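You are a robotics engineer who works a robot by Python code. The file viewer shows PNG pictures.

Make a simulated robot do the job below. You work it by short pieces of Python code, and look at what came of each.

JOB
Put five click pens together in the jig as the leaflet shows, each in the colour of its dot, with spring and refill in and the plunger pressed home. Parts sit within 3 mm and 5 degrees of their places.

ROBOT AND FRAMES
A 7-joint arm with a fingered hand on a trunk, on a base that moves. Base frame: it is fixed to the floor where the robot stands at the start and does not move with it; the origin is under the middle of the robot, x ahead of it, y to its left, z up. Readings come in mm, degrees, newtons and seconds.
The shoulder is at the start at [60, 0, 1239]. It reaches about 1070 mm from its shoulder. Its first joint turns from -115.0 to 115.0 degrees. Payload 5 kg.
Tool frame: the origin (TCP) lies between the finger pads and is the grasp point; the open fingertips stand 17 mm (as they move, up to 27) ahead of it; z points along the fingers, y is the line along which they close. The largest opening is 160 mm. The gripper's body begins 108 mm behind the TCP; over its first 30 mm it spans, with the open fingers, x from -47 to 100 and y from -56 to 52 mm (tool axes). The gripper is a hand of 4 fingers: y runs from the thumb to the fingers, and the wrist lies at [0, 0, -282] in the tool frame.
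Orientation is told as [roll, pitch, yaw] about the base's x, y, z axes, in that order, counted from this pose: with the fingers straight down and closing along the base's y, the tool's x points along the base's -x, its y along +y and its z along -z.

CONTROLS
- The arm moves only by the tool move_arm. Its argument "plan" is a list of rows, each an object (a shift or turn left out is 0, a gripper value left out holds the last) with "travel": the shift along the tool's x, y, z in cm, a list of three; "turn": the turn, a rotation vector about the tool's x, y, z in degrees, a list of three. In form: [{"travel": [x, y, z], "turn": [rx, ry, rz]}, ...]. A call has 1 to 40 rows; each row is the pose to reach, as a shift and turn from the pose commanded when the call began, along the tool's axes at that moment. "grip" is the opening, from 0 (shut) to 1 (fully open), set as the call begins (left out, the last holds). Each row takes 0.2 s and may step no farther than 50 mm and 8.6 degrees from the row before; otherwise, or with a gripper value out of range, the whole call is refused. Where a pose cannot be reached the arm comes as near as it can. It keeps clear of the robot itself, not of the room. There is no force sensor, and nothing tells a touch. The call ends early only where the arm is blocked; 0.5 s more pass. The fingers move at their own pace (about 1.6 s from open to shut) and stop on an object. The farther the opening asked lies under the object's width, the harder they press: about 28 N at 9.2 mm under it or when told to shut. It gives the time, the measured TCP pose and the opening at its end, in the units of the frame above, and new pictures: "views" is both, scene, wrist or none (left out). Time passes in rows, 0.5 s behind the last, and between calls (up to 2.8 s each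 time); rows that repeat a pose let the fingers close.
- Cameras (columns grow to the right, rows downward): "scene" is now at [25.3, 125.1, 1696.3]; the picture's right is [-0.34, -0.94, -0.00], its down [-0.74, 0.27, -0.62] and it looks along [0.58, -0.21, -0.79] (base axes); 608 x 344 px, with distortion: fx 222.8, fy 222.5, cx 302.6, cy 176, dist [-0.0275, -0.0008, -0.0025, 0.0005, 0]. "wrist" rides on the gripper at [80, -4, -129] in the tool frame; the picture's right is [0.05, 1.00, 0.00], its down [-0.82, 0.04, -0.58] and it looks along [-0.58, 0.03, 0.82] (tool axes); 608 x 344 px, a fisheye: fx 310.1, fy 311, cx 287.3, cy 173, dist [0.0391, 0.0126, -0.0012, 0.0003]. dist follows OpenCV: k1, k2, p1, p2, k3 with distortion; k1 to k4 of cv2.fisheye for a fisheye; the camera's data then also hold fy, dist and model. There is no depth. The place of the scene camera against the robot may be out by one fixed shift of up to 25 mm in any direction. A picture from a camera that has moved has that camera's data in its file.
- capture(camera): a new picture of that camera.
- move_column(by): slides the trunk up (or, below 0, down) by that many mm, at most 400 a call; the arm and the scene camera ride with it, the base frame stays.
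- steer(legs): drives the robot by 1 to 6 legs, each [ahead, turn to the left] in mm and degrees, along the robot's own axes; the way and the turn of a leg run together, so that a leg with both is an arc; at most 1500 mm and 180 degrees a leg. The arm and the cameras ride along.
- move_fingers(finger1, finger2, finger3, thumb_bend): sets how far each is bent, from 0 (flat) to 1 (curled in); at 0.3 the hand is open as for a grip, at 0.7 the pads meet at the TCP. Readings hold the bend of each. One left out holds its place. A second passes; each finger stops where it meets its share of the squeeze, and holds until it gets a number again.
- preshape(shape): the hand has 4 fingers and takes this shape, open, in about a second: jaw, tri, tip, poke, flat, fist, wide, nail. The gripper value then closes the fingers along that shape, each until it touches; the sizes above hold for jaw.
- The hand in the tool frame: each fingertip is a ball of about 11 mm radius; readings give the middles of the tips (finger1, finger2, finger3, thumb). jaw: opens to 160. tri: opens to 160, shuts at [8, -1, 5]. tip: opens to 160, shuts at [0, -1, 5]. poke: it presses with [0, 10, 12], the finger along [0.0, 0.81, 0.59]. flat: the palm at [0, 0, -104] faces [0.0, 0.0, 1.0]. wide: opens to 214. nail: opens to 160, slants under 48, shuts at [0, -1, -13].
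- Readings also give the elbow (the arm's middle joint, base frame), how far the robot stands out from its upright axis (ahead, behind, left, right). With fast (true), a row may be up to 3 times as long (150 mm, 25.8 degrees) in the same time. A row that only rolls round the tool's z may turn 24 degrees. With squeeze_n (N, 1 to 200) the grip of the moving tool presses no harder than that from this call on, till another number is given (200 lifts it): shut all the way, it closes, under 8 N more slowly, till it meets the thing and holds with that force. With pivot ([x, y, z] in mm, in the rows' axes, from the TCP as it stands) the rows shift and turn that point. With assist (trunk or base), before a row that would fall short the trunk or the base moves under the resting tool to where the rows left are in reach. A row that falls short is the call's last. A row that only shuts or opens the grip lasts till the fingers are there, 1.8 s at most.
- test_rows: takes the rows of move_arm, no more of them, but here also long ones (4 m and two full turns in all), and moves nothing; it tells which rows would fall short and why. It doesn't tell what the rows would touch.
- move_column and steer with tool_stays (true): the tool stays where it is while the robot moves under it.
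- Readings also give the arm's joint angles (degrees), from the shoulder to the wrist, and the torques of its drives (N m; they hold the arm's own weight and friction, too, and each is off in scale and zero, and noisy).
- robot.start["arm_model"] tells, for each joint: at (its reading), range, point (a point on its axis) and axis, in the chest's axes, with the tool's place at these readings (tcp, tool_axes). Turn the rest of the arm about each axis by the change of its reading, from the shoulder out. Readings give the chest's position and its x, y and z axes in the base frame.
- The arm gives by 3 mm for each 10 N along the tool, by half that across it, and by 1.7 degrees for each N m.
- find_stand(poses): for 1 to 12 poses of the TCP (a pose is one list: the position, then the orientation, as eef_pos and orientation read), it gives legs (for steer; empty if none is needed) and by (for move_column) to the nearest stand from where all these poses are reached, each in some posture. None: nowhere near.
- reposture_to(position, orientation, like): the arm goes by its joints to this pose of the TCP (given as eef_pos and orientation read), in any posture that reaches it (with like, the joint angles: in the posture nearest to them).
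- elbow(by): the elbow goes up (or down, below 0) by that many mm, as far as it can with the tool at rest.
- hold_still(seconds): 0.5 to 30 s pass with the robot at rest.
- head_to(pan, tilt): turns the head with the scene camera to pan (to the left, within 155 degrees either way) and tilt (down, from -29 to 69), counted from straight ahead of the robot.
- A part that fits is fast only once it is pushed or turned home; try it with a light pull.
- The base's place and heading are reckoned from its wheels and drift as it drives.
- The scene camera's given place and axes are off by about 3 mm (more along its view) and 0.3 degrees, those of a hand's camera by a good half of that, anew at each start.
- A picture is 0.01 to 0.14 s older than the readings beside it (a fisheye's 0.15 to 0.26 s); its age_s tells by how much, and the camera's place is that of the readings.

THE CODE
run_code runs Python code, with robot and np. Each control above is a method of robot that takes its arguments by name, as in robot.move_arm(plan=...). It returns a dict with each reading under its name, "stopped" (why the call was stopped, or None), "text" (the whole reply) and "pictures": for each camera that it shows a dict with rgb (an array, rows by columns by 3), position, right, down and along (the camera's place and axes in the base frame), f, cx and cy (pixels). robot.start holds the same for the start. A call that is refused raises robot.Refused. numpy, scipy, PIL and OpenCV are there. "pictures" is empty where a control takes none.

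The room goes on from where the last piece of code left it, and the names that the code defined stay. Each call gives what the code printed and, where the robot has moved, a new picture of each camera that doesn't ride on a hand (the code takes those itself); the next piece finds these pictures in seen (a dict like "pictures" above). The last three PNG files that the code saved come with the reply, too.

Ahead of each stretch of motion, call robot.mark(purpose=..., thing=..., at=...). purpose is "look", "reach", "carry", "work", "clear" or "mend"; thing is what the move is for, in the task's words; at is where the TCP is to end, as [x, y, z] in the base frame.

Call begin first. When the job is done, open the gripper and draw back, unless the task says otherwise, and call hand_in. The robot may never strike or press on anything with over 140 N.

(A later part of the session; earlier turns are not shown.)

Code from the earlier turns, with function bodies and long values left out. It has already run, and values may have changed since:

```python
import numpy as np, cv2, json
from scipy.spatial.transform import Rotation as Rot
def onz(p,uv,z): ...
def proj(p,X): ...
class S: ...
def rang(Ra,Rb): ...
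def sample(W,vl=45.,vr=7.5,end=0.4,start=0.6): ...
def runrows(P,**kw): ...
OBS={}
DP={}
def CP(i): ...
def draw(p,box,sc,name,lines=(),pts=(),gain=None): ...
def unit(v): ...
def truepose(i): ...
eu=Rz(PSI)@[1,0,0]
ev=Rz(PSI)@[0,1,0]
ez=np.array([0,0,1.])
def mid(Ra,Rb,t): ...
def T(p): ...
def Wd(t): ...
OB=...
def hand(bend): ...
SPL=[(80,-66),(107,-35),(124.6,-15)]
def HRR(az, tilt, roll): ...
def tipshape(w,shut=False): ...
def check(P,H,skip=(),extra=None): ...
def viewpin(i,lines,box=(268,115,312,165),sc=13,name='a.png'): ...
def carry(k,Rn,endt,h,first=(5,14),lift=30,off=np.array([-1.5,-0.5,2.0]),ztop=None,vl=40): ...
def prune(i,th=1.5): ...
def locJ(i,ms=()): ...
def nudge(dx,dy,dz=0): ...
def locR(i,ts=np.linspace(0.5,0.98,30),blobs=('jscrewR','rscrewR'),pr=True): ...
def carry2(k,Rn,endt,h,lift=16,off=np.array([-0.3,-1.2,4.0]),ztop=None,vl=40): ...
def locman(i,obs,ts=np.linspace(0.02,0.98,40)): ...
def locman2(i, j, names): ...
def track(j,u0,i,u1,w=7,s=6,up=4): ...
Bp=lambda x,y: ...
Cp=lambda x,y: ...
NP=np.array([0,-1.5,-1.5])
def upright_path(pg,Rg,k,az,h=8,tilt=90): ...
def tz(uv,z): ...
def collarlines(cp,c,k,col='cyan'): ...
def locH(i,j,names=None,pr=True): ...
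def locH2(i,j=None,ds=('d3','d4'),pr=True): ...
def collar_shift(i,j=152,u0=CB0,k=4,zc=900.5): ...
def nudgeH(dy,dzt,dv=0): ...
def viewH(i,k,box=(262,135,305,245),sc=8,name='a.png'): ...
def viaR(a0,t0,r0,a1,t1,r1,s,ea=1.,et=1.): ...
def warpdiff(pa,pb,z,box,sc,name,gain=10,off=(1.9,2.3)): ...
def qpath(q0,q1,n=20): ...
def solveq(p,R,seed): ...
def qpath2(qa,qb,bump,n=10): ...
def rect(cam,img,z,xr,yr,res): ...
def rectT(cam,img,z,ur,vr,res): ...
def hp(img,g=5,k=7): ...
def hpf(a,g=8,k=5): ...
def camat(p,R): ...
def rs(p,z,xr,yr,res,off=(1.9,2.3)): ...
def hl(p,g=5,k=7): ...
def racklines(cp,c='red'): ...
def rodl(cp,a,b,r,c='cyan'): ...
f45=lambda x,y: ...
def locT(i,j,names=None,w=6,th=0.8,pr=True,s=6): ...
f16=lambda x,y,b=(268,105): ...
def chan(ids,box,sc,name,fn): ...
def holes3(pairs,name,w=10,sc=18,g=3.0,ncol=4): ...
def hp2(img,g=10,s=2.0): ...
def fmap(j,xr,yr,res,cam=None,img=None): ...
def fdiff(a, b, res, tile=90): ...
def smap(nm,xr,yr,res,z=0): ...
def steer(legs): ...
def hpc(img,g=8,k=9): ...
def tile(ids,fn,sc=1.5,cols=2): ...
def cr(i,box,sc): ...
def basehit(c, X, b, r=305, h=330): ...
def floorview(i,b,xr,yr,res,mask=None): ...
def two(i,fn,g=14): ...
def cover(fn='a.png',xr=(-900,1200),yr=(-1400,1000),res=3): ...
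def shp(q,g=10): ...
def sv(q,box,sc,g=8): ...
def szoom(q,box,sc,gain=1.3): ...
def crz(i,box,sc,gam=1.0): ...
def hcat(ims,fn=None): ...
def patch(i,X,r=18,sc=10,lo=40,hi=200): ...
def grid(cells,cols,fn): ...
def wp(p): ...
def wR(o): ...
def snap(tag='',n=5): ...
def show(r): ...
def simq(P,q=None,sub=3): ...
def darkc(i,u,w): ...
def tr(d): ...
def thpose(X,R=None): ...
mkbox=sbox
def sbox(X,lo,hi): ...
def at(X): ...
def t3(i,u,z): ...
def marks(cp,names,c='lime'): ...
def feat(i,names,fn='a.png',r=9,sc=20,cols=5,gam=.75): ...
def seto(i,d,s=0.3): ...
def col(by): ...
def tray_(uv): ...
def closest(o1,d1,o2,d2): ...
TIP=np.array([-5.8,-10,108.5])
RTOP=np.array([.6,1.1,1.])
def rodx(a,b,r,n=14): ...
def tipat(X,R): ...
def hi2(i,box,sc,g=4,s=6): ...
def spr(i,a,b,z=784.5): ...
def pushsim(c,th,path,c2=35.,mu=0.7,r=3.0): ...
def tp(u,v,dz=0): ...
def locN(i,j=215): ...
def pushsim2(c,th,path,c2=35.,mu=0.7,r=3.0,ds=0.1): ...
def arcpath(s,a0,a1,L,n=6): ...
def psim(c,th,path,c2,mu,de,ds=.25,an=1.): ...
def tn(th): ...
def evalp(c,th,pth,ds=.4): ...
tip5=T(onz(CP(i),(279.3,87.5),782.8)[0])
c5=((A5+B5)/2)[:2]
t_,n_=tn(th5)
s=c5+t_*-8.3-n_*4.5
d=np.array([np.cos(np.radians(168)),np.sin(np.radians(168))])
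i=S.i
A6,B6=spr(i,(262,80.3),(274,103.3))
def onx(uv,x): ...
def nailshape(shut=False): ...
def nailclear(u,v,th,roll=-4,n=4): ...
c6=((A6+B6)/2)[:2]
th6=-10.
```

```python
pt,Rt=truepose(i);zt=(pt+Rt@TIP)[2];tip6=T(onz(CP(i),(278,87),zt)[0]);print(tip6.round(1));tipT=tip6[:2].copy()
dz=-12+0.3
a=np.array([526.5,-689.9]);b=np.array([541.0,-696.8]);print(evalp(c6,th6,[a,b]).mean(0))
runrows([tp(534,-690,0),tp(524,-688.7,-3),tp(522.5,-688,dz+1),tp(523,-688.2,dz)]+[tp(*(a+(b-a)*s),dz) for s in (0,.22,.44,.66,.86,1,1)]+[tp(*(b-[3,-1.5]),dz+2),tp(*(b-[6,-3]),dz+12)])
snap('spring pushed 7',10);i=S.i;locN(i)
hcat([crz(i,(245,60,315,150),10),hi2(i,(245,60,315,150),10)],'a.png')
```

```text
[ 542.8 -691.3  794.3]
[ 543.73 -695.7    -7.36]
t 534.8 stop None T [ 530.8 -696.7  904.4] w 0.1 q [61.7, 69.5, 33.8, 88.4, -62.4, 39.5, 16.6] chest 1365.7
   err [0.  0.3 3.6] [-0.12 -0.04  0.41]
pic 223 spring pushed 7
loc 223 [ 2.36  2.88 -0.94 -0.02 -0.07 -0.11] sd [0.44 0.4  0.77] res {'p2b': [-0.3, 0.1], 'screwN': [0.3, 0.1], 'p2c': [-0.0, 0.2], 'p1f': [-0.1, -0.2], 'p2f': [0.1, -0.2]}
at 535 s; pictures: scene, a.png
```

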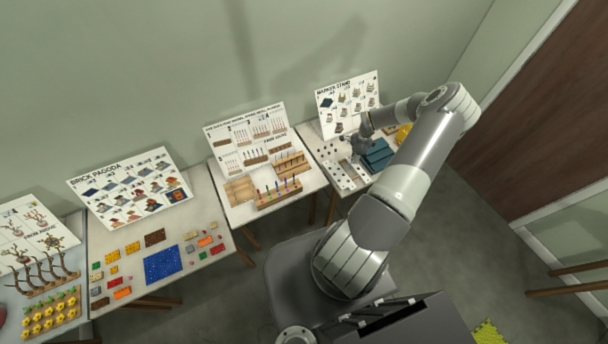

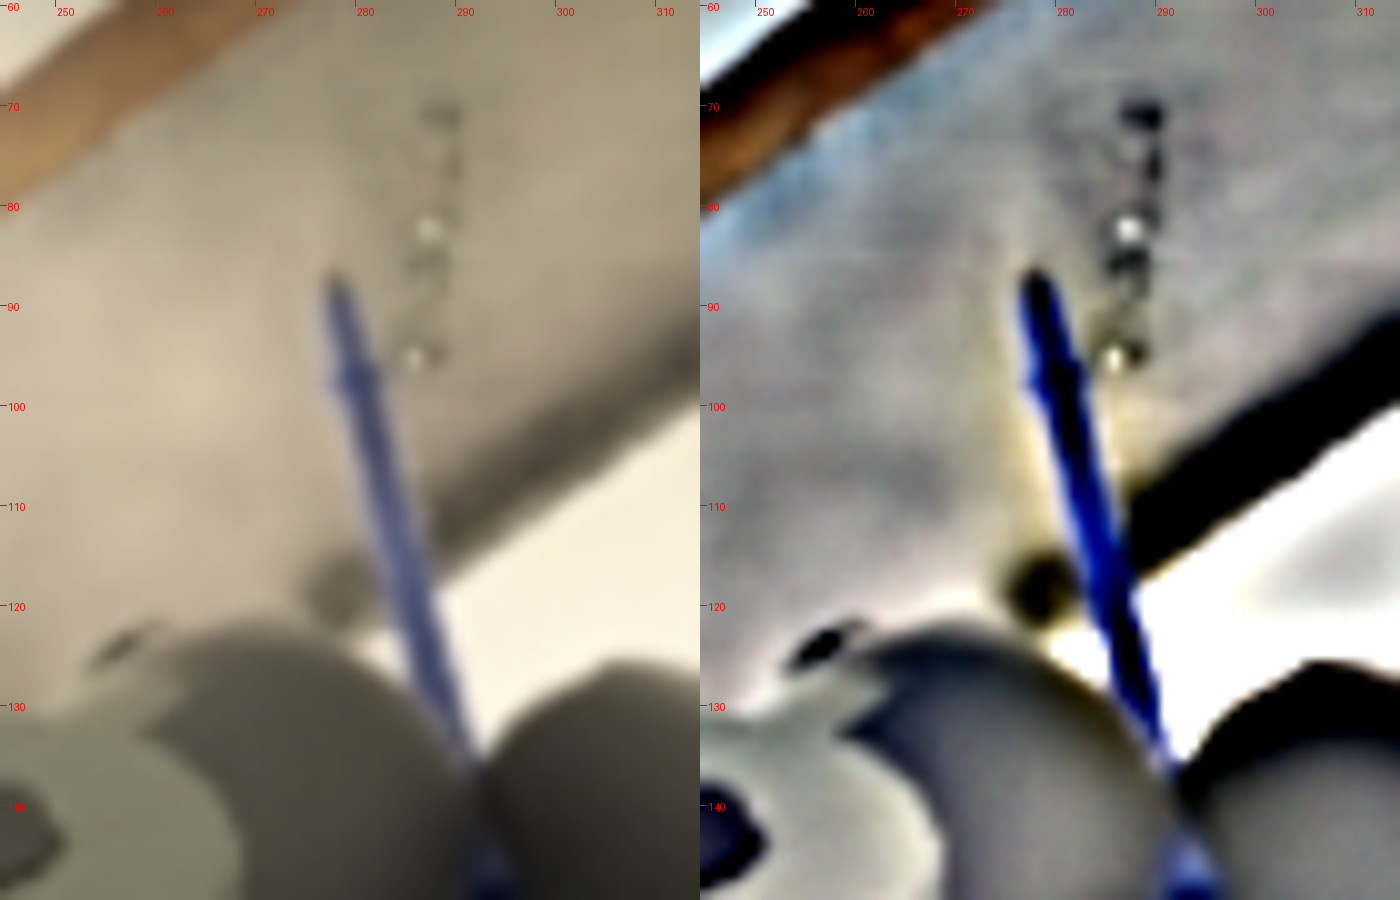

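```python
A7,B7=spr(i,(288.8,69.7),(286.6,96.3))
pt,Rt=truepose(i);zt=(pt+Rt@TIP)[2];tip7=T(onz(CP(i),(278,87),zt)[0]);print(tip7.round(1));tipT=tip7[:2].copy()
c7=((A7+B7)/2)[:2];th7=np.degrees(np.arctan2(B7[0]-A7[0],A7[1]-B7[1]));t_,n_=tn(th7)
for e in (7,9):
  for ang in (-25,-35):
    for L in (8,10,12):
        s=c7+t_*e+n_*4.5;d=np.array([np.cos(np.radians(ang)),np.sin(np.radians(ang))]);o=evalp(c7,th7,[s,s+d*L]);print(e,ang,L,s.round(1),(s+d*L).round(1),o.mean(0).round(1),o.std(0).round(1))
```

```text
L [ 549.6 -687.9  784.5] R [ 534.8 -705.8  784.5] c [ 542.2 -696.9  784.5] len 23.2 angle from v -39.6
[ 534.8 -692.4  793.4]
7 -25 8 [ 534.3 -699.4] [ 541.5 -702.8] [ 545.9 -698.5  -17.3] [0.3 0.9 4.5]
7 -25 10 [ 534.3 -699.4] [ 543.3 -703.6] [ 547.1 -698.9   -9.7] [0.5 1.  5.5]
7 -25 12 [ 534.3 -699.4] [ 545.1 -704.5] [ 548.2 -699.1   -1.9] [0.6 1.  6. ]
7 -35 8 [ 534.3 -699.4] [ 540.8 -704. ] [ 545.3 -698.4  -14. ] [0.4 0.8 3.9]
7 -35 10 [ 534.3 -699.4] [ 542.5 -705.1] [ 546.1 -698.7   -5.9] [0.5 0.9 4.2]
7 -35 12 [ 534.3 -699.4] [ 544.1 -706.3] [ 546.9 -698.8    1.5] [0.6 1.  4.3]
9 -25 8 [ 533.  -700.9] [ 540.2 -704.3] [ 544.9 -698.   -14.2] [0.4 0.8 3.6]
9 -25 10 [ 533.  -700.9] [ 542.1 -705.2] [ 545.8 -698.2   -5.8] [0.5 0.8 4. ]
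9 -25 12 [ 533.  -700.9] [ 543.9 -706. ] [ 546.5 -698.3    2.4] [0.6 0.9 4.1]
9 -35 8 [ 533.  -700.9] [ 539.5 -705.5] [ 544.4 -698.   -13.1] [0.4 0.8 3.2]
9 -35 10 [ 533.  -700.9] [ 541.2 -706.7] [ 545.  -698.1   -5.3] [0.5 0.8 3.3]
9 -35 12 [ 533.  -700.9] [ 542.8 -707.8] [ 545.5 -698.2    1.9] [0.6 0.9 3.3]
at 535 s; pictures: none, as the robot has not moved
```

```python
s=c7+t_*8.6+n_*4.5;d=np.array([np.cos(np.radians(-32)),np.sin(np.radians(-32))]);dz=-11.3
runrows([tp(531,-696.5,-5),tp(*(s-d*3.5),dz+1),tp(*(s-d*2.5),dz)]+[tp(*(s+d*k),dz) for k in (0,3,6,8.3,9.6,9.6)]+[tp(*(s+d*6),dz+2),tp(*(s+d*2),dz+13)])
snap('spring pushed 8',10);i=S.i;locN(i)
hcat([crz(i,(245,55,315,145),10),hi2(i,(245,55,315,145),10)],'a.png')
```

```text
t 537.5 stop None T [ 531.1 -706.7  905. ] w 0.1 q [61.8, 69.9, 33.8, 86.7, -61.4, 40.5, 14.3] chest 1365.7
   err [ 0.3 -0.6  2.5] [-0.12 -0.04  0.41]
pic 224 spring pushed 8
loc 224 [ 0.78  2.49  0.36  0.01 -0.03 -0.14] sd [0.5  0.43 0.88] res {'screwN': [0.2, 0.2], 'p2c': [-0.1, 0.1], 'p1f': [-0.2, -0.1], 'p2f': [0.1, -0.3]}
at 538 s; pictures: scene, a.png
```

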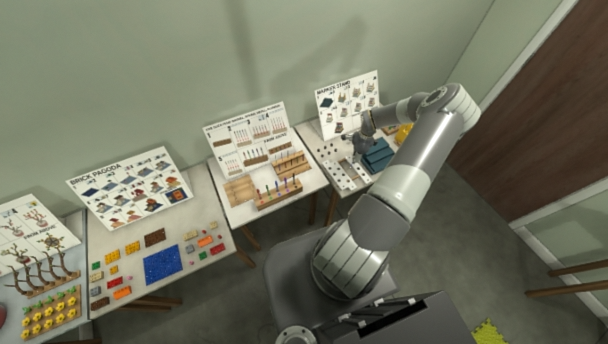

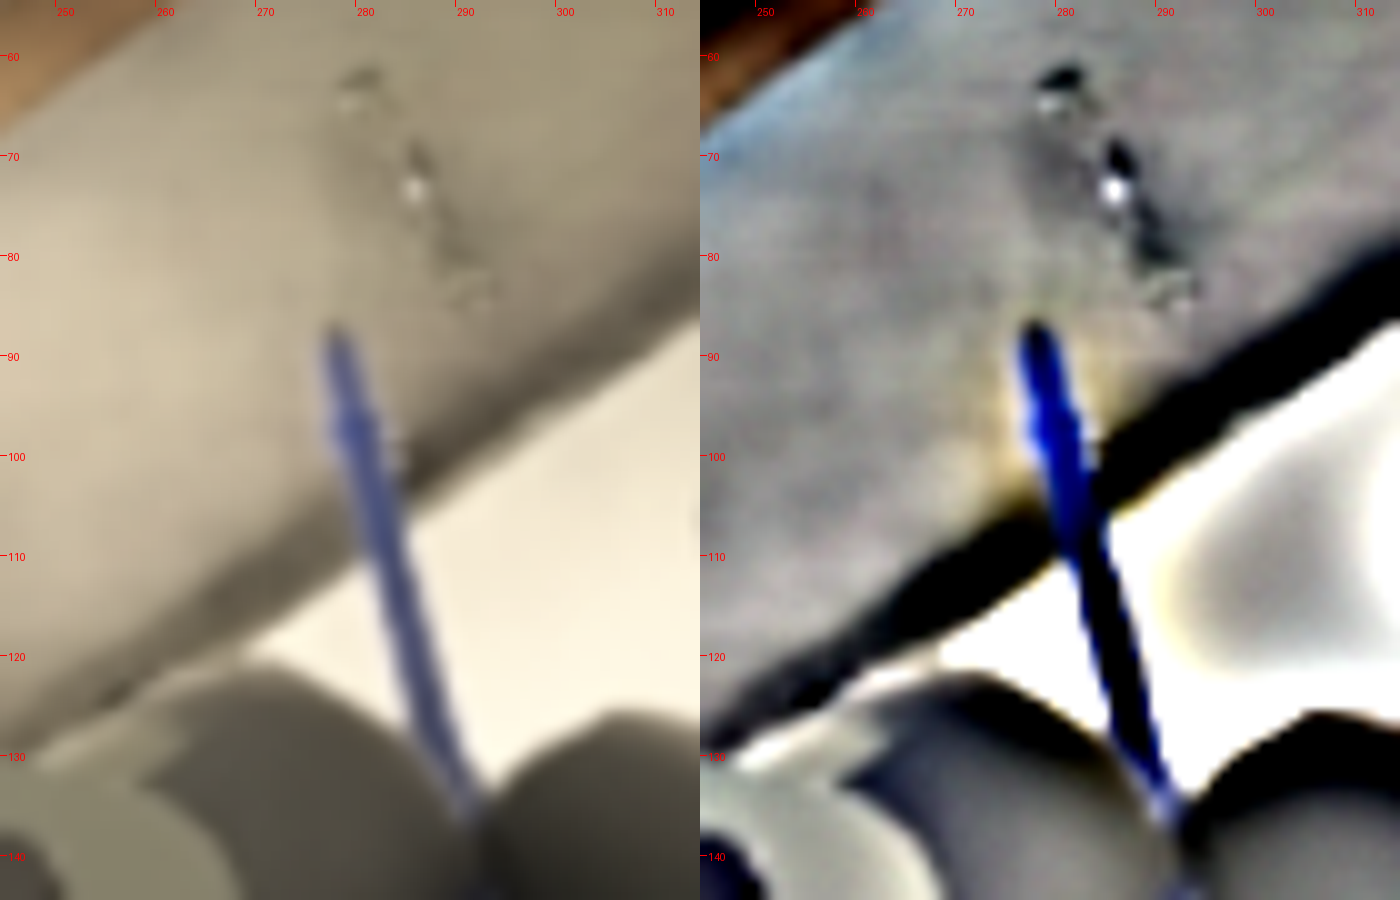

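```python
A8,B8=spr(i,(280,62),(292,85))
pv=A8+(B8-A8)*7.5/23.5;print(pv.round(1),nailclear(pv[0],pv[1],-7))
o,d=tray_((278,87.0));TIP=o+d*(108.5-o[2])/d[2];print(TIP.round(1))
Rb=HRR(50,4,-4.4)
# lean the hand so that the refill hangs upright
def upright(R,a,b):
    d=R@unit(b-a);ax=np.cross(d,-ez);return Rot.from_rotvec(ax/np.linalg.norm(ax)*np.arcsin(np.linalg.norm(ax))).as_matrix()@R
Rb=upright(Rb,RTOP,TIP);print(rang(Rb,HRR(50,4,-4.4)))
HB=Wd([742.2,-494.8,816]);offc=np.array([2.,2.6,3.0])
pe=tipat(HB+ez*7,Rb)
W=[(S.p+ez*22,S.R),(tipat(Wd([620,-650,842]),mid(S.R,Rb,.4)),mid(S.R,Rb,.4)),(tipat(Wd([725,-545,845]),Rb),Rb),(tipat(Wd([741,-500,836]),Rb),Rb),(pe,Rb)]
P=sample(W,vl=38,vr=6,end=.2,start=.5)
check(P,tipshape(3,True),extra=rodx(RTOP,TIP,1.6))
```

```text
L [ 547.1 -687.6  784.5] R [ 543.7 -709.7  784.5] c [ 545.4 -698.7  784.5] len 22.4 angle from v -8.5
[ 546.  -694.7  784.5] [(2.5, 'railF', 'thmid'), (4.9, 'railB', 'f2mid'), (5.4, 'spine', 'thmid'), (5.9, 'knob02', 'f1tip')]
[ -4.8  -9.  108.5]
1.466784686713667
q range [ 29.  66.  32.  73. -61.  42.  14.] [ 63.  72.  35.  88. -60.  50.  47.] max step [4.5 2.6 1.1 2.8 0.7 1.6 4.7]
11 rows; nearest: [(5.3, 'rack3', 'part', 10), (12.5, 'plate3', 'part', 0), (19.8, 'rack2', 'part', 10), (20.6, 'ntable', 'part', 0)]
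every row is in reach
at 538 s; pictures: scene
```

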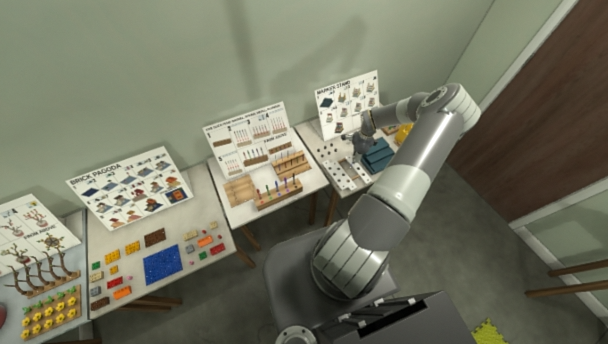

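```python
robot.mark(purpose='mend',thing='blue refill, back into the rack',at=list(np.round(pe-ez*33)))
runrows(P);S.last=robot.hold_still(seconds=0.5)
snap('refill over its hole',10);i=S.i
RK=['rscrewL','jscrewR','rf3t','rf3b','rf2t','rf2b','pl0b','pl1b','pl2b','pl3b']
locT(i,214,names=[n for n in RK if (214,n) in OBS],w=5,s=7)
pt,Rt=truepose(i);print('tip',T(pt+Rt@TIP).round(1))
hcat([crz(i,(262,70,318,170),9,gam=.8),crz(i,(264,72,292,112),22,gam=.8)],'a.png')
```

```text
t 540.2 stop None T [ 738.5 -497.3  930.8] w 0.1 q [29.3, 71.3, 31.7, 73.8, -60.0, 48.2, 47.0] chest 1365.3
   err [ 0.2 -0.8  1.8] [ 0.09 -0.23  0.15]
pic 225 refill over its hole
loc 225 [ 0.86  1.91  1.94 -0.3   0.08  0.16] sd [0.21 0.21 0.6 ] res {'rscrewL': [0.2, -0.3], 'jscrewR': [0.2, 0.2], 'rf3t': [-0.0, -0.2], 'rf3b': [0.8, 0.3], 'rf2t': [-0.2, -0.5], 'rf2b': [-0.1, 0.1], 'pl0b': [-0.2, 0.2], 'pl1b': [-0.2, 0.1], 'pl2b': [-0.0, -0.1], 'pl3b': [0.1, 0.3]}
tip [ 741.2 -493.5  823.3]
at 541 s; pictures: scene, a.png
```

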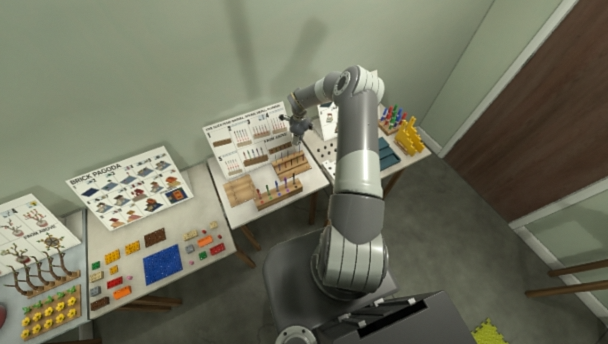

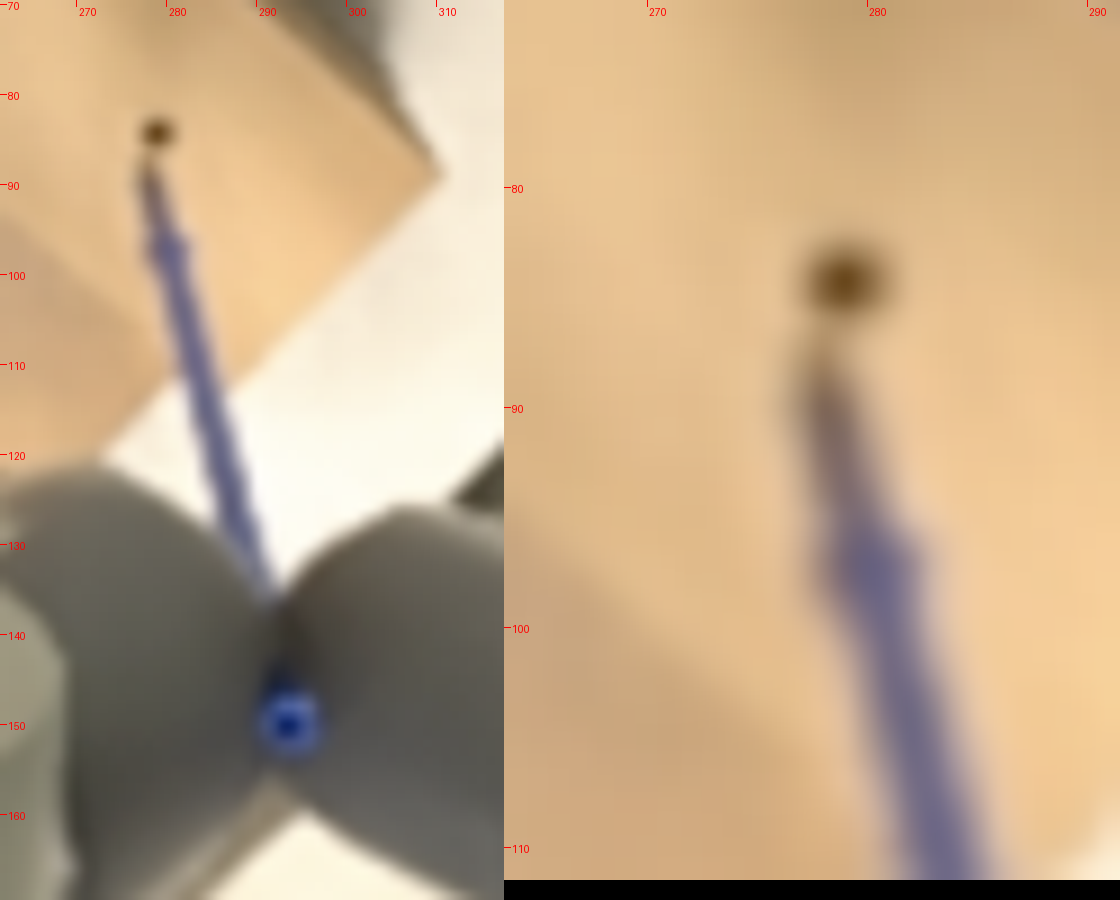

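```python
o,d=tray_((277.7,87.0));TIP=o+d*(108.5-o[2])/d[2]
def holeoff(i,uv,z=816):
    pt,Rt=truepose(i);h=onz(CP(i),uv,z)[0];d=h-(pt+Rt@TIP);print('tip above %.1f'%-d[2],'shift tool',(Rt.T@(d*[1,1,0])).round(2));return d
d=holeoff(i,(279.0,84.3))
runrows([(S.p+d*[1,1,0]-ez*3,S.R),(S.p+d*[1,1,0]-ez*5,S.R)]);S.last=robot.hold_still(seconds=0.5)
snap('refill at its hole',10);j=i;i=S.i
locT(i,j,names=[n for n in RK if (j,n) in OBS],w=5,s=7)
hp_=onz(CP(j),(279.0,84.3),816)[0];u=proj(CP(i),hp_)[0];print(u);holeoff(i,u)
hcat([crz(j,(264,72,292,112),22,gam=.8),crz(i,(264,72,292,112),22,gam=.8)],'a.png')
```

```text
tip above 7.3 shift tool [0.15 1.58 0.16]
t 541.3 stop None T [ 741.3 -495.7  927. ] w 0.1 q [29.1, 72.0, 31.7, 72.8, -59.9, 48.4, 46.5] chest 1365.3
   err [1.2 2.2 3. ] [ 0.15 -0.16  0.25]
pic 226 refill at its hole
loc 226 [ 1.41  1.68  2.46 -0.34  0.03  0.23] sd [0.21 0.2  0.6 ] res {'rscrewL': [0.2, -0.4], 'jscrewR': [0.2, 0.2], 'rf3t': [-0.0, -0.2], 'rf3b': [0.8, 0.3], 'rf2t': [-0.3, -0.4], 'rf2b': [-0.1, -0.0], 'pl0b': [-0.5, 0.2], 'pl1b': [-0.1, 0.1], 'pl2b': [0.1, -0.1], 'pl3b': [0.1, 0.3]}
[276.69  86.4 ]
tip above 3.9 shift tool [-0.67 -0.53 -0.08]
at 542 s; pictures: scene, a.png
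```

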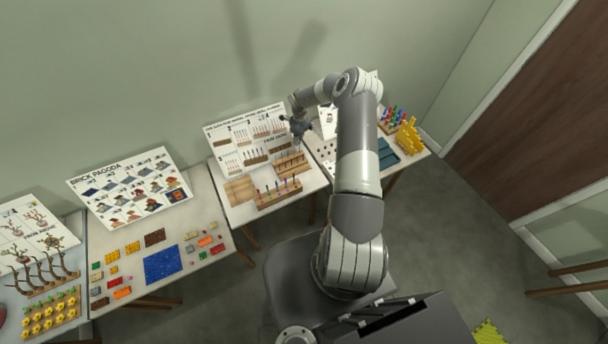

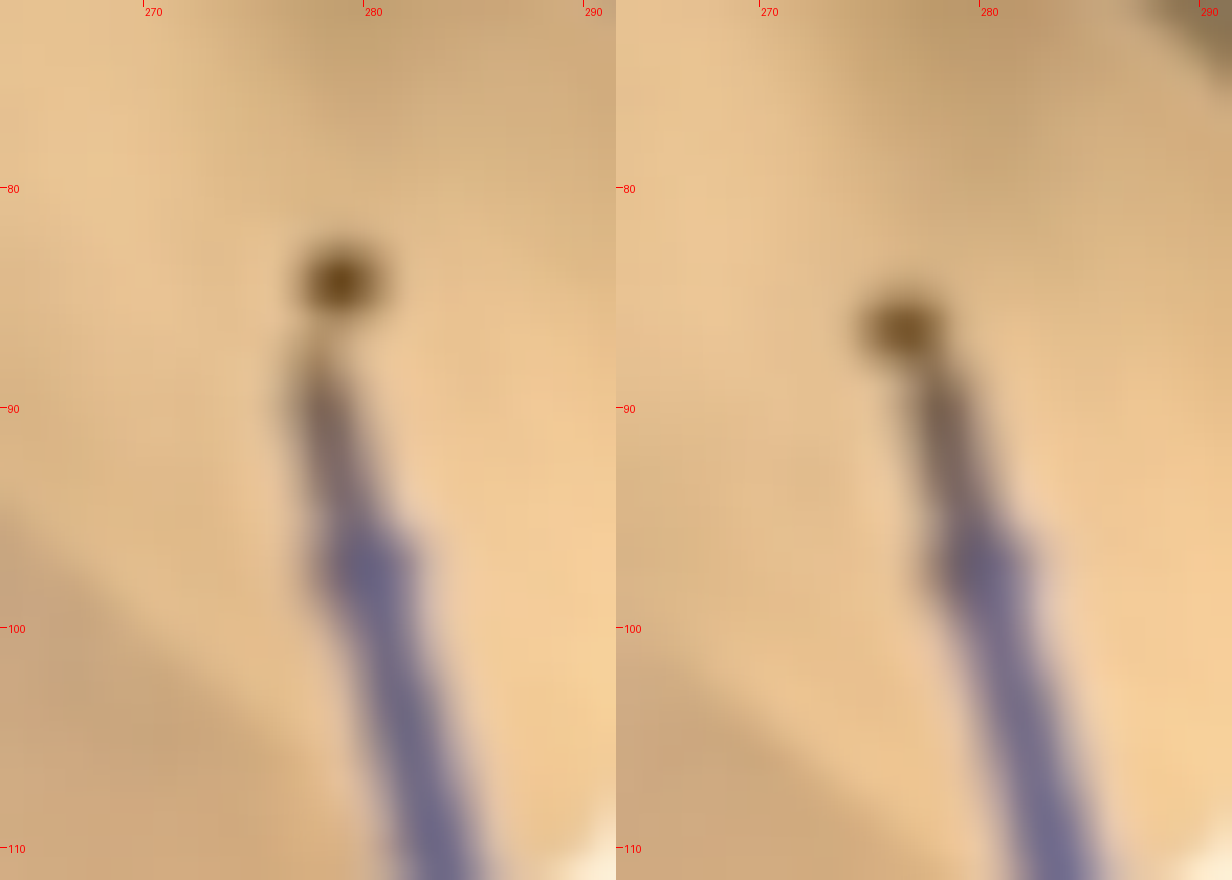

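```python
def relook(tag,names=None,n=10):
    j=S.i;snap(tag,n);i=S.i
    locT(i,j,names=[m for m in (names or RK) if (j,m) in OBS],w=5,s=7,pr=False);print('DP',DP[i].round(2),len([1 for k in OBS if k[0]==i]));return i
nudge(-0.65,-0.5,-1.2)
i=relook('refill at its hole 2');u=proj(CP(i),hp_)[0];print(u);holeoff(i,u)
hcat([crz(i-1,(264,72,292,112),22,gam=.8),crz(i,(264,72,292,112),22,gam=.8)],'a.png')
```

```text
t 542.4 stop None T [ 738.9 -497.4  925.3] w 0.1 q [29.2, 72.0, 31.5, 73.1, -60.0, 48.0, 46.8] chest 1365.3
   err [0.  0.3 2.5] [ 0.09 -0.23  0.25]
pic 227 refill at its hole 2
DP [ 1.25  1.11  2.03 -0.31  0.17  0.18] 10
[277.32  85.29]
tip above 2.2 shift tool [ 0.78 -0.18  0.02]
at 543 s; pictures: scene, a.png
```

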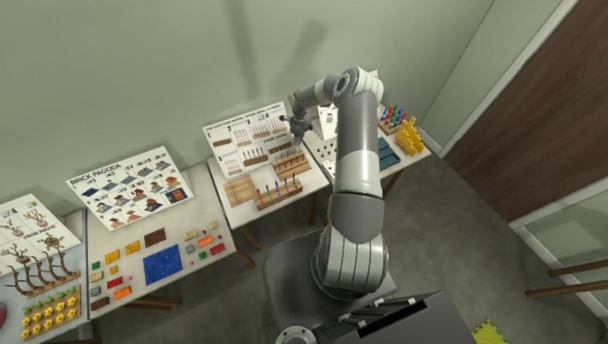

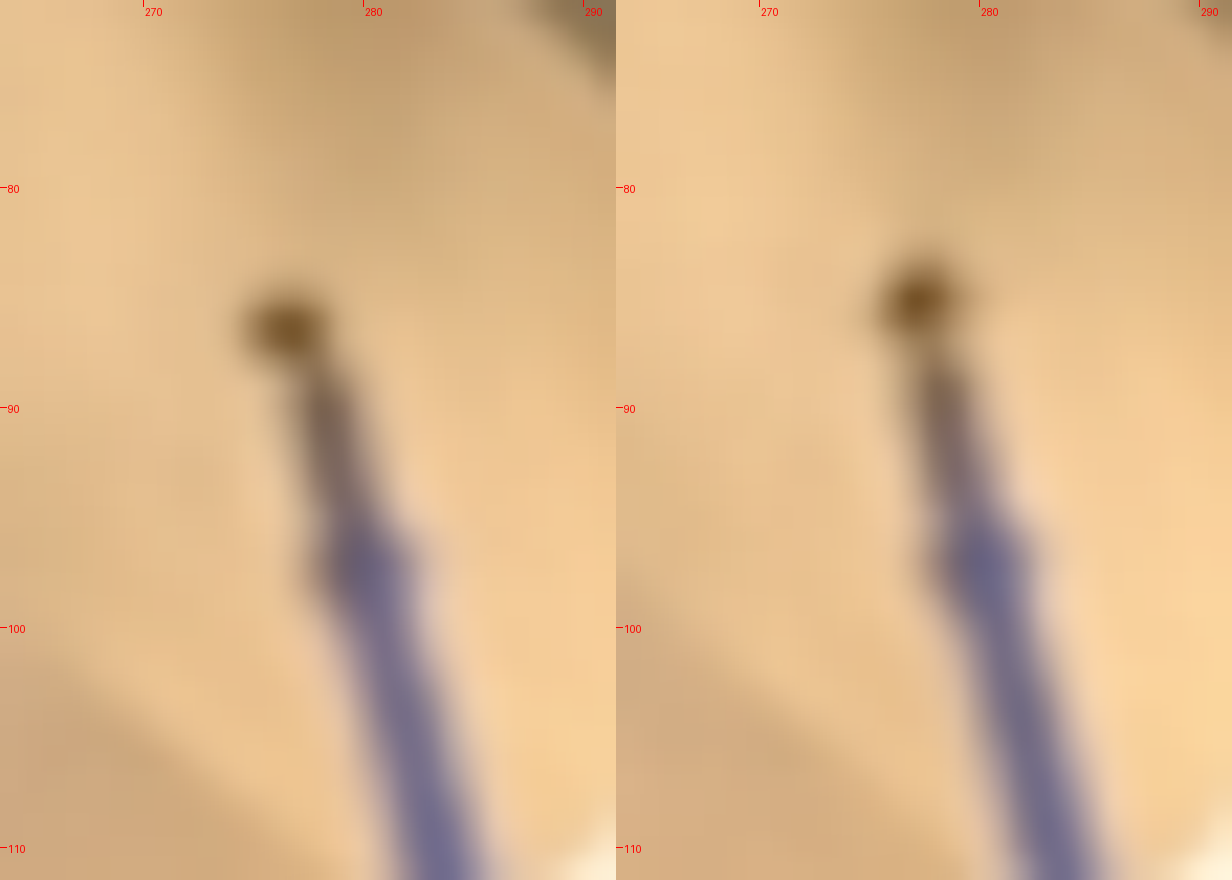

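```python
dx=S.R@np.array([0.4,-0.1,0])*[1,1,0]
runrows([(S.p+dx-ez*1.5,S.R),(S.p+dx-ez*3.5,S.R),(S.p+dx-ez*6,S.R)])
i=relook('refill entering');u=proj(CP(i),hp_)[0];print(u);holeoff(i,u)
print('top',track(i-1,(293.5,150),i,(293.5,150),w=5,s=5),'collar',track(i-1,(280,97),i,(280,97),w=4,s=4))
hcat([crz(i-1,(262,75,305,165),11,gam=.8),crz(i,(262,75,305,165),11,gam=.8)],'a.png')
```

```text
t 543.8 stop None T [ 739.5 -496.8  919.4] w 0.1 q [29.0, 72.6, 31.3, 72.6, -59.9, 47.8, 46.7] chest 1365.3
   err [0.3 0.6 2.6] [ 0.09 -0.23  0.25]
pic 228 refill entering
DP [-0.23  2.06  4.86 -0.29  0.09  0.25] 10
[277.38  86.65]
tip above -0.7 shift tool [ 0.52 -0.33 -0.01]
top (array([293.5, 150. ]), np.float32(0.96849203)) collar (array([280.,  97.]), np.float32(0.995254))
at 544 s; pictures: scene, a.png
```

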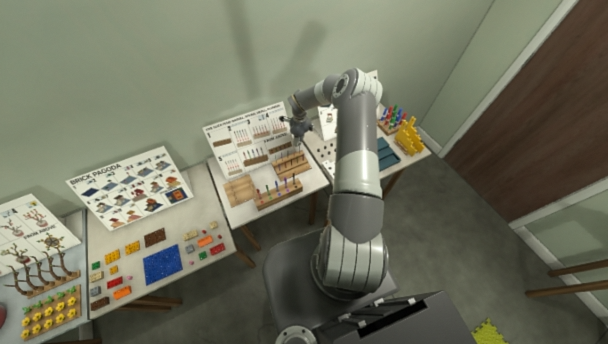

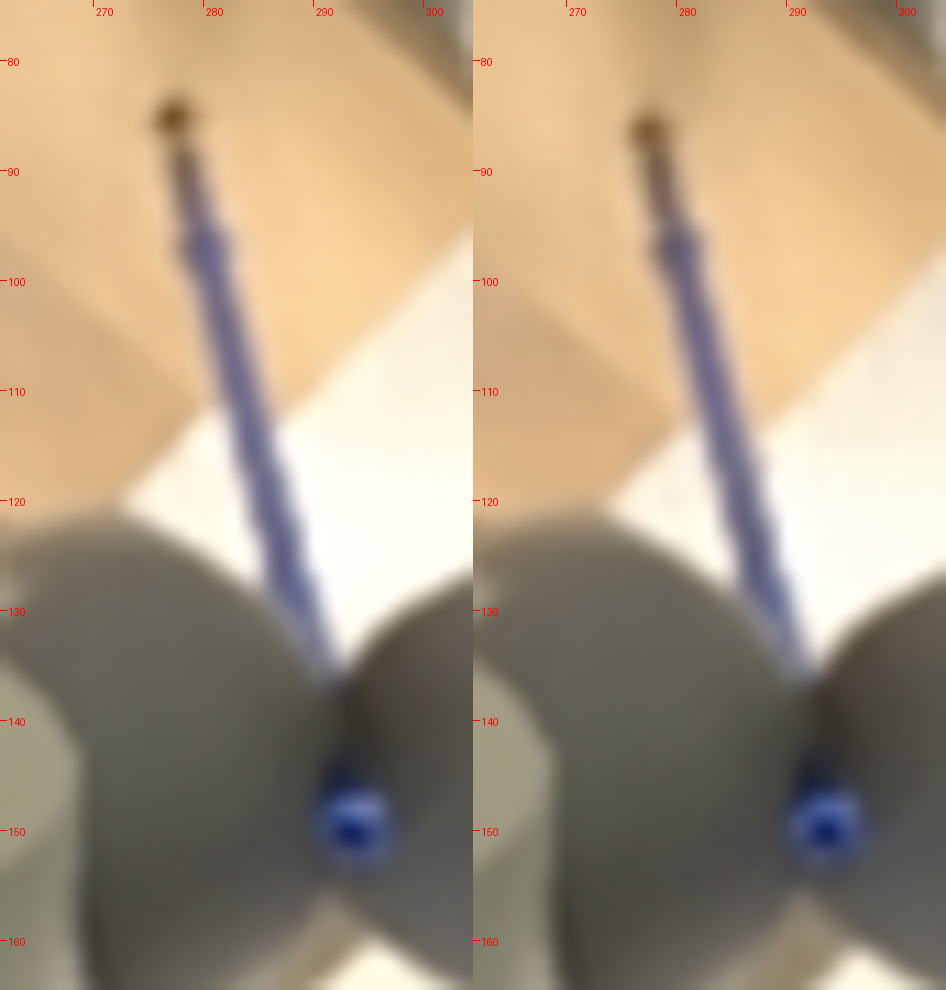

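```python
print(S.last['joint torques'])
runrows([(S.p+ez*3,S.R),(S.p+ez*5,S.R)]);S.last=robot.hold_still(seconds=0.5);print(S.last['joint torques'])
i=relook('refill eased');u=proj(CP(i),hp_)[0];print(u);holeoff(i,u)
print('top',track(i-2,(293.5,150),i,(293.5,150),w=5,s=5),'collar',track(i-2,(280,97),i,(280,97),w=4,s=4))
hcat([crz(k,(268,78,288,104),26,gam=.8) for k in (i-2,i-1,i)],'a.png')
```

```text
[-0.16, -31.41, 6.1, -7.76, -0.23, -0.4, 0.13]
t 544.8 stop None T [ 740.  -498.2  925.4] w 0.1 q [29.2, 72.0, 31.4, 72.8, -59.7, 48.1, 46.3] chest 1365.3
   err [ 1.  -0.7  3.6] [ 0.09 -0.23  0.25]
[0.5, -30.68, 7.33, -8.03, -0.14, -0.31, 0.12]
pic 229 refill eased
DP [ 2.18  2.41  2.51 -0.23  0.04  0.25] 10
[275.06  84.83]
tip above 2.9 shift tool [ 0.94 -1.99 -0.15]
top (array([293.75, 150.  ]), np.float32(0.9518512)) collar (array([279.25,  96.5 ]), np.float32(0.9890293))
at 545 s; pictures: scene, a.png
```

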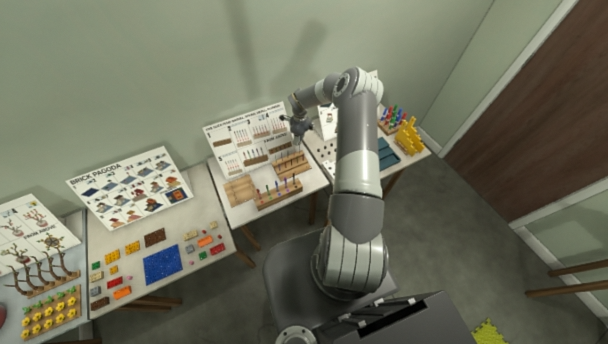

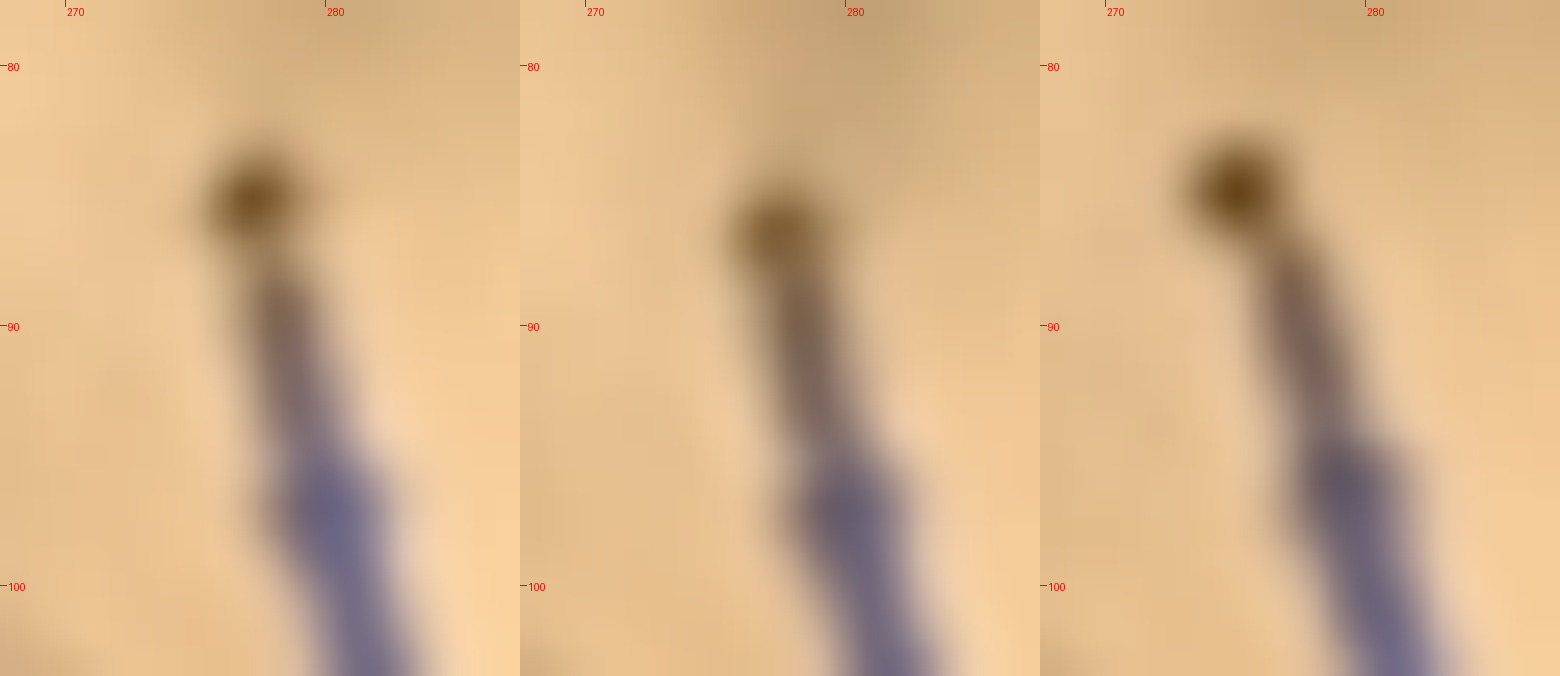

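```python
o,d=tray_((276.8,86.4));TIP=o+d*(108.5-o[2])/d[2]
runrows([(S.p-ez*2,S.R),(S.p-ez*3,S.R)]);S.last=robot.hold_still(seconds=0.5)
i=relook('refill at hole 3');u=proj(CP(i),hp_)[0];print(u);d=holeoff(i,u)
print('collar',track(i-1,(279.25,96.5),i,(279.25,96.5),w=4,s=4))
hcat([crz(k,(268,78,288,104),26,gam=.8) for k in (i-1,i)],'a.png')
```

```text
t 546.0 stop None T [ 739.9 -496.4  922.2] w 0.1 q [29.0, 72.4, 31.2, 72.7, -59.7, 47.8, 46.6] chest 1365.3
   err [0.6 1.1 3.4] [ 0.09 -0.23  0.25]
pic 230 refill at hole 3
DP [ 0.79  4.33  2.85 -0.24  0.12  0.25] 10
[276.37  86.34]
tip above -1.1 shift tool [ 0.39 -0.44 -0.02]
collar (array([279.75,  96.5 ]), np.float32(0.9938716))
at 547 s; pictures: scene, a.png
```

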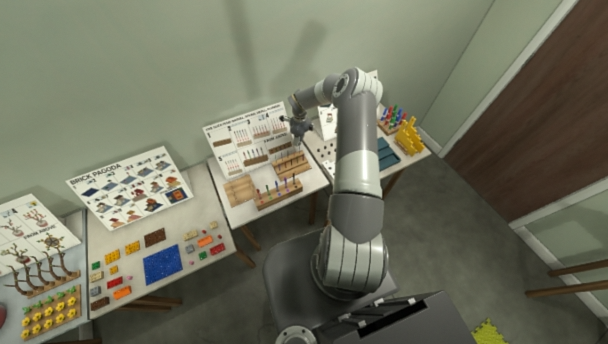

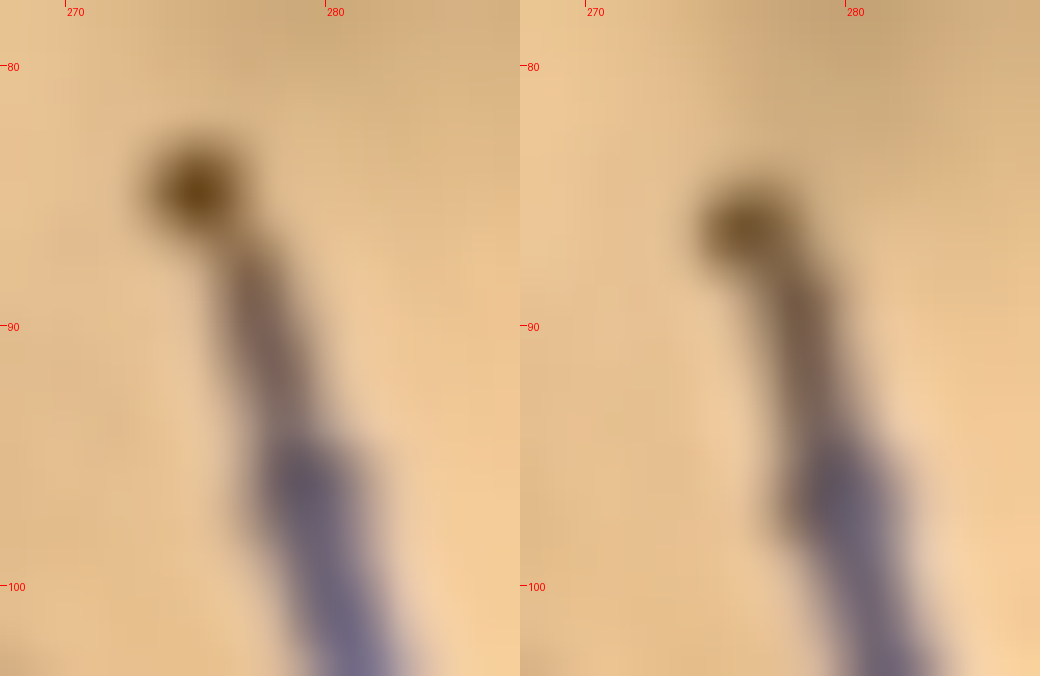

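```python
nudge(0,-0.9,0.3)
i=relook('refill at hole 4');u=proj(CP(i),hp_)[0];print(u);d=holeoff(i,u)
print('collar',track(229,(279.25,96.5),i,(279.25,96.5),w=4,s=4))
hcat([crz(k,(268,78,288,104),26,gam=.8) for k in (i-1,i)],'a.png')
```

```text
t 547.2 stop None T [ 737.9 -496.2  922.2] w 0.1 q [29.1, 72.2, 31.2, 73.0, -59.7, 47.6, 46.8] chest 1365.3
   err [-0.7  0.3  3.1] [ 0.09 -0.23  0.25]
pic 231 refill at hole 4
DP [ 0.68  3.03  1.33 -0.23  0.14  0.31] 10
[277.59  85.89]
tip above -0.4 shift tool [0.56 0.59 0.08]
collar (array([280.  ,  96.25]), np.float32(0.99152684))
at 548 s; pictures: scene, a.png
```

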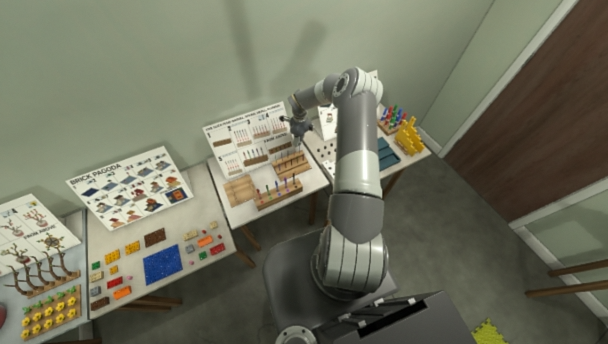

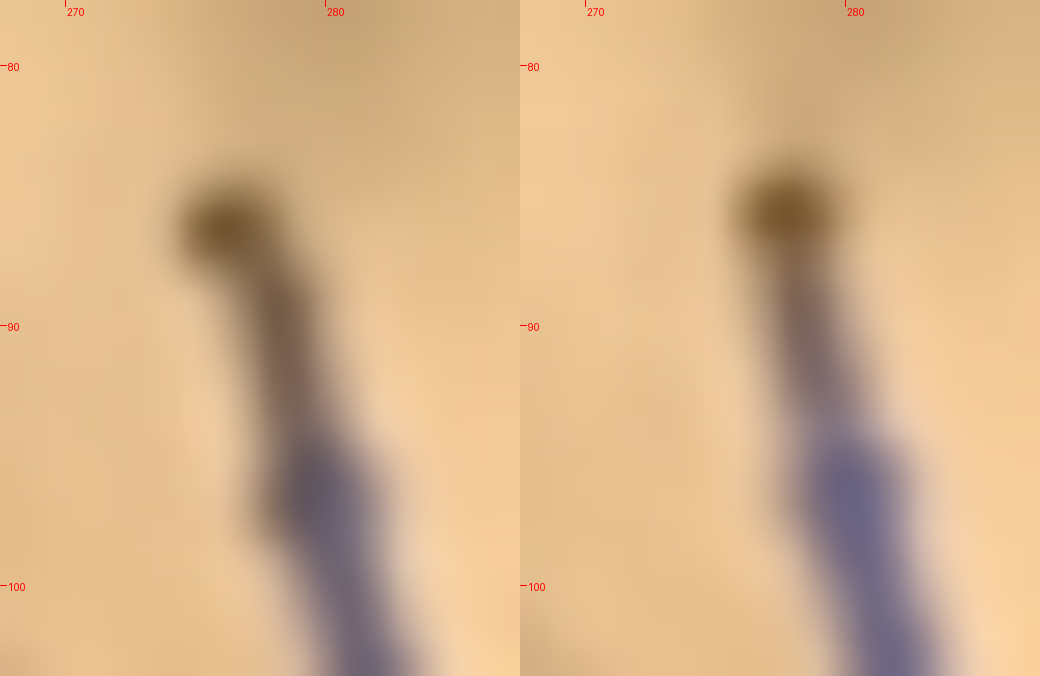

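```python
col(-7);print(S.last['joint torques'])
i=relook('refill going in');u=proj(CP(i),hp_)[0];print(u);d=holeoff(i,u)
print('top',track(225,(293.5,150),i,(293.5,150),w=5,s=6),'collar',track(229,(279.25,96.5),i,(279.25,96.5),w=4,s=4))
hcat([crz(i-1,(262,75,305,165),11,gam=.8),crz(i,(262,75,305,165),11,gam=.8)],'a.png')
```

```text
t 548.5 stop None T [ 739.5 -496.6  915.6] w 0.1 q [29.5, 72.7, 32.1, 72.8, -61.1, 48.1, 47.2] chest 1360.1
   err [0.9 0.2 3.5] [ 0.09 -0.23  0.25]
[1.01, -29.9, 6.74, -8.11, -0.21, -0.45, 0.07]
pic 232 refill going in
DP [ 0.93  2.44  1.4  -0.25  0.11  0.23] 10
[277.7   89.03]
tip above -7.7 shift tool [0.17 0.18 0.03]
top (array([293.5, 150. ]), np.float32(0.96188295)) collar (array([279.75,  96.25]), np.float32(0.9906948))
at 548 s; pictures: scene, a.png
```

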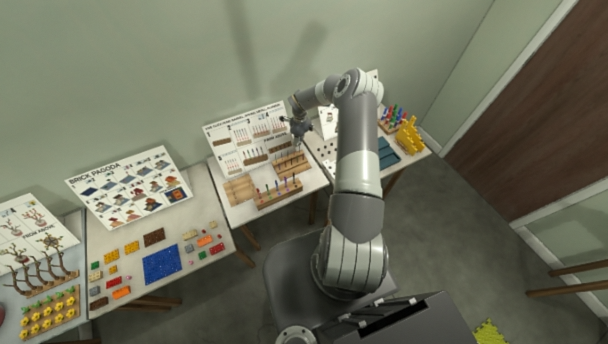

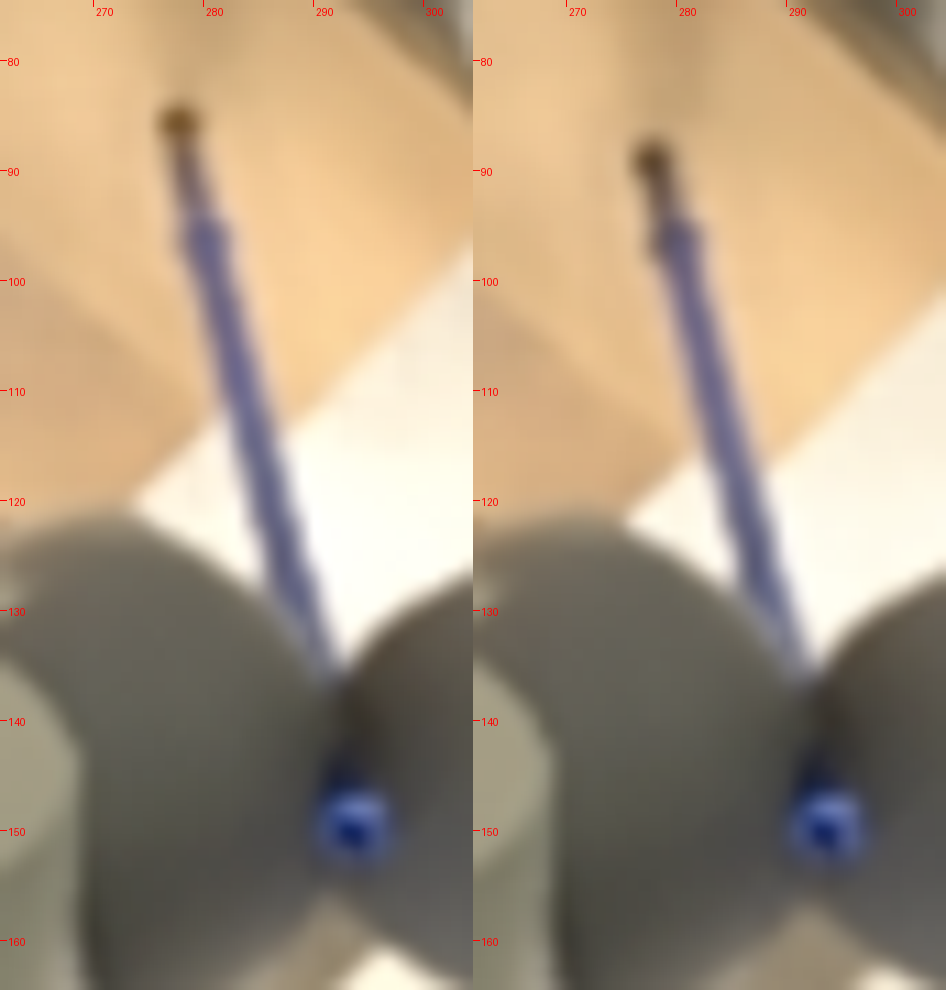

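```python
col(-16.5)
robot.mark(purpose='clear',thing='blue refill',at=list(np.round(S.p+ez*48)))
runrows([(S.p,S.R)],grip=12/160,squeeze_n=30)
i=relook('refill back',n=4)
runrows([(S.p+ez*8,S.R),(S.p+ez*26,S.R),(S.p+ez*44-4*eu-4*ev,S.R),(S.p+ez*52-12*eu-12*ev,S.R)])
i=relook('refill left',n=6)
OB['rf4']=(lambda u,v:lambda X:np.hypot(np.maximum(np.hypot(X[:,0]-u,X[:,1]-v)-1.7,0),np.maximum(X[:,2]-899,0)))(742.1,-494.7)
hcat([crz(i-1,(250,65,320,165),9,gam=.8),draw(S.pics[i],(215,40,305,140),9,'t.png',pts=marks(CP(i),['rf4t','rf4b','rf3t']))],'a.png')
```

```text
t 549.4 stop None T [ 738.2 -495.6  898.2] w 0.1 q [29.6, 72.4, 32.2, 73.0, -61.1, 48.2, 47.2] chest 1342.4
   err [-0.5  0.9  2.6] [ 0.09 -0.23  0.25]
t 550.9 stop None T [ 738.4 -495.8  897.7] w 10.1 q [29.6, 72.5, 32.2, 73.0, -61.1, 48.2, 47.2] chest 1342.5
   err [-0.3  0.8  2.1] [ 0.09 -0.23  0.25]
pic 233 refill back
DP [ 2.11  1.86  2.12 -0.25  0.24  0.37] 10
t 552.1 stop None T [ 727.5 -508.3  951.5] w 10.2 q [32.3, 66.0, 33.2, 77.9, -59.1, 49.9, 45.1] chest 1342.5
   err [0.9 0.5 3.9] [-0.04 -0.39  0.24]
pic 234 refill left
DP [ 3.42  4.7   0.73 -0.35  0.12  0.15] 8
at 552 s; pictures: scene, t.png, a.png
```

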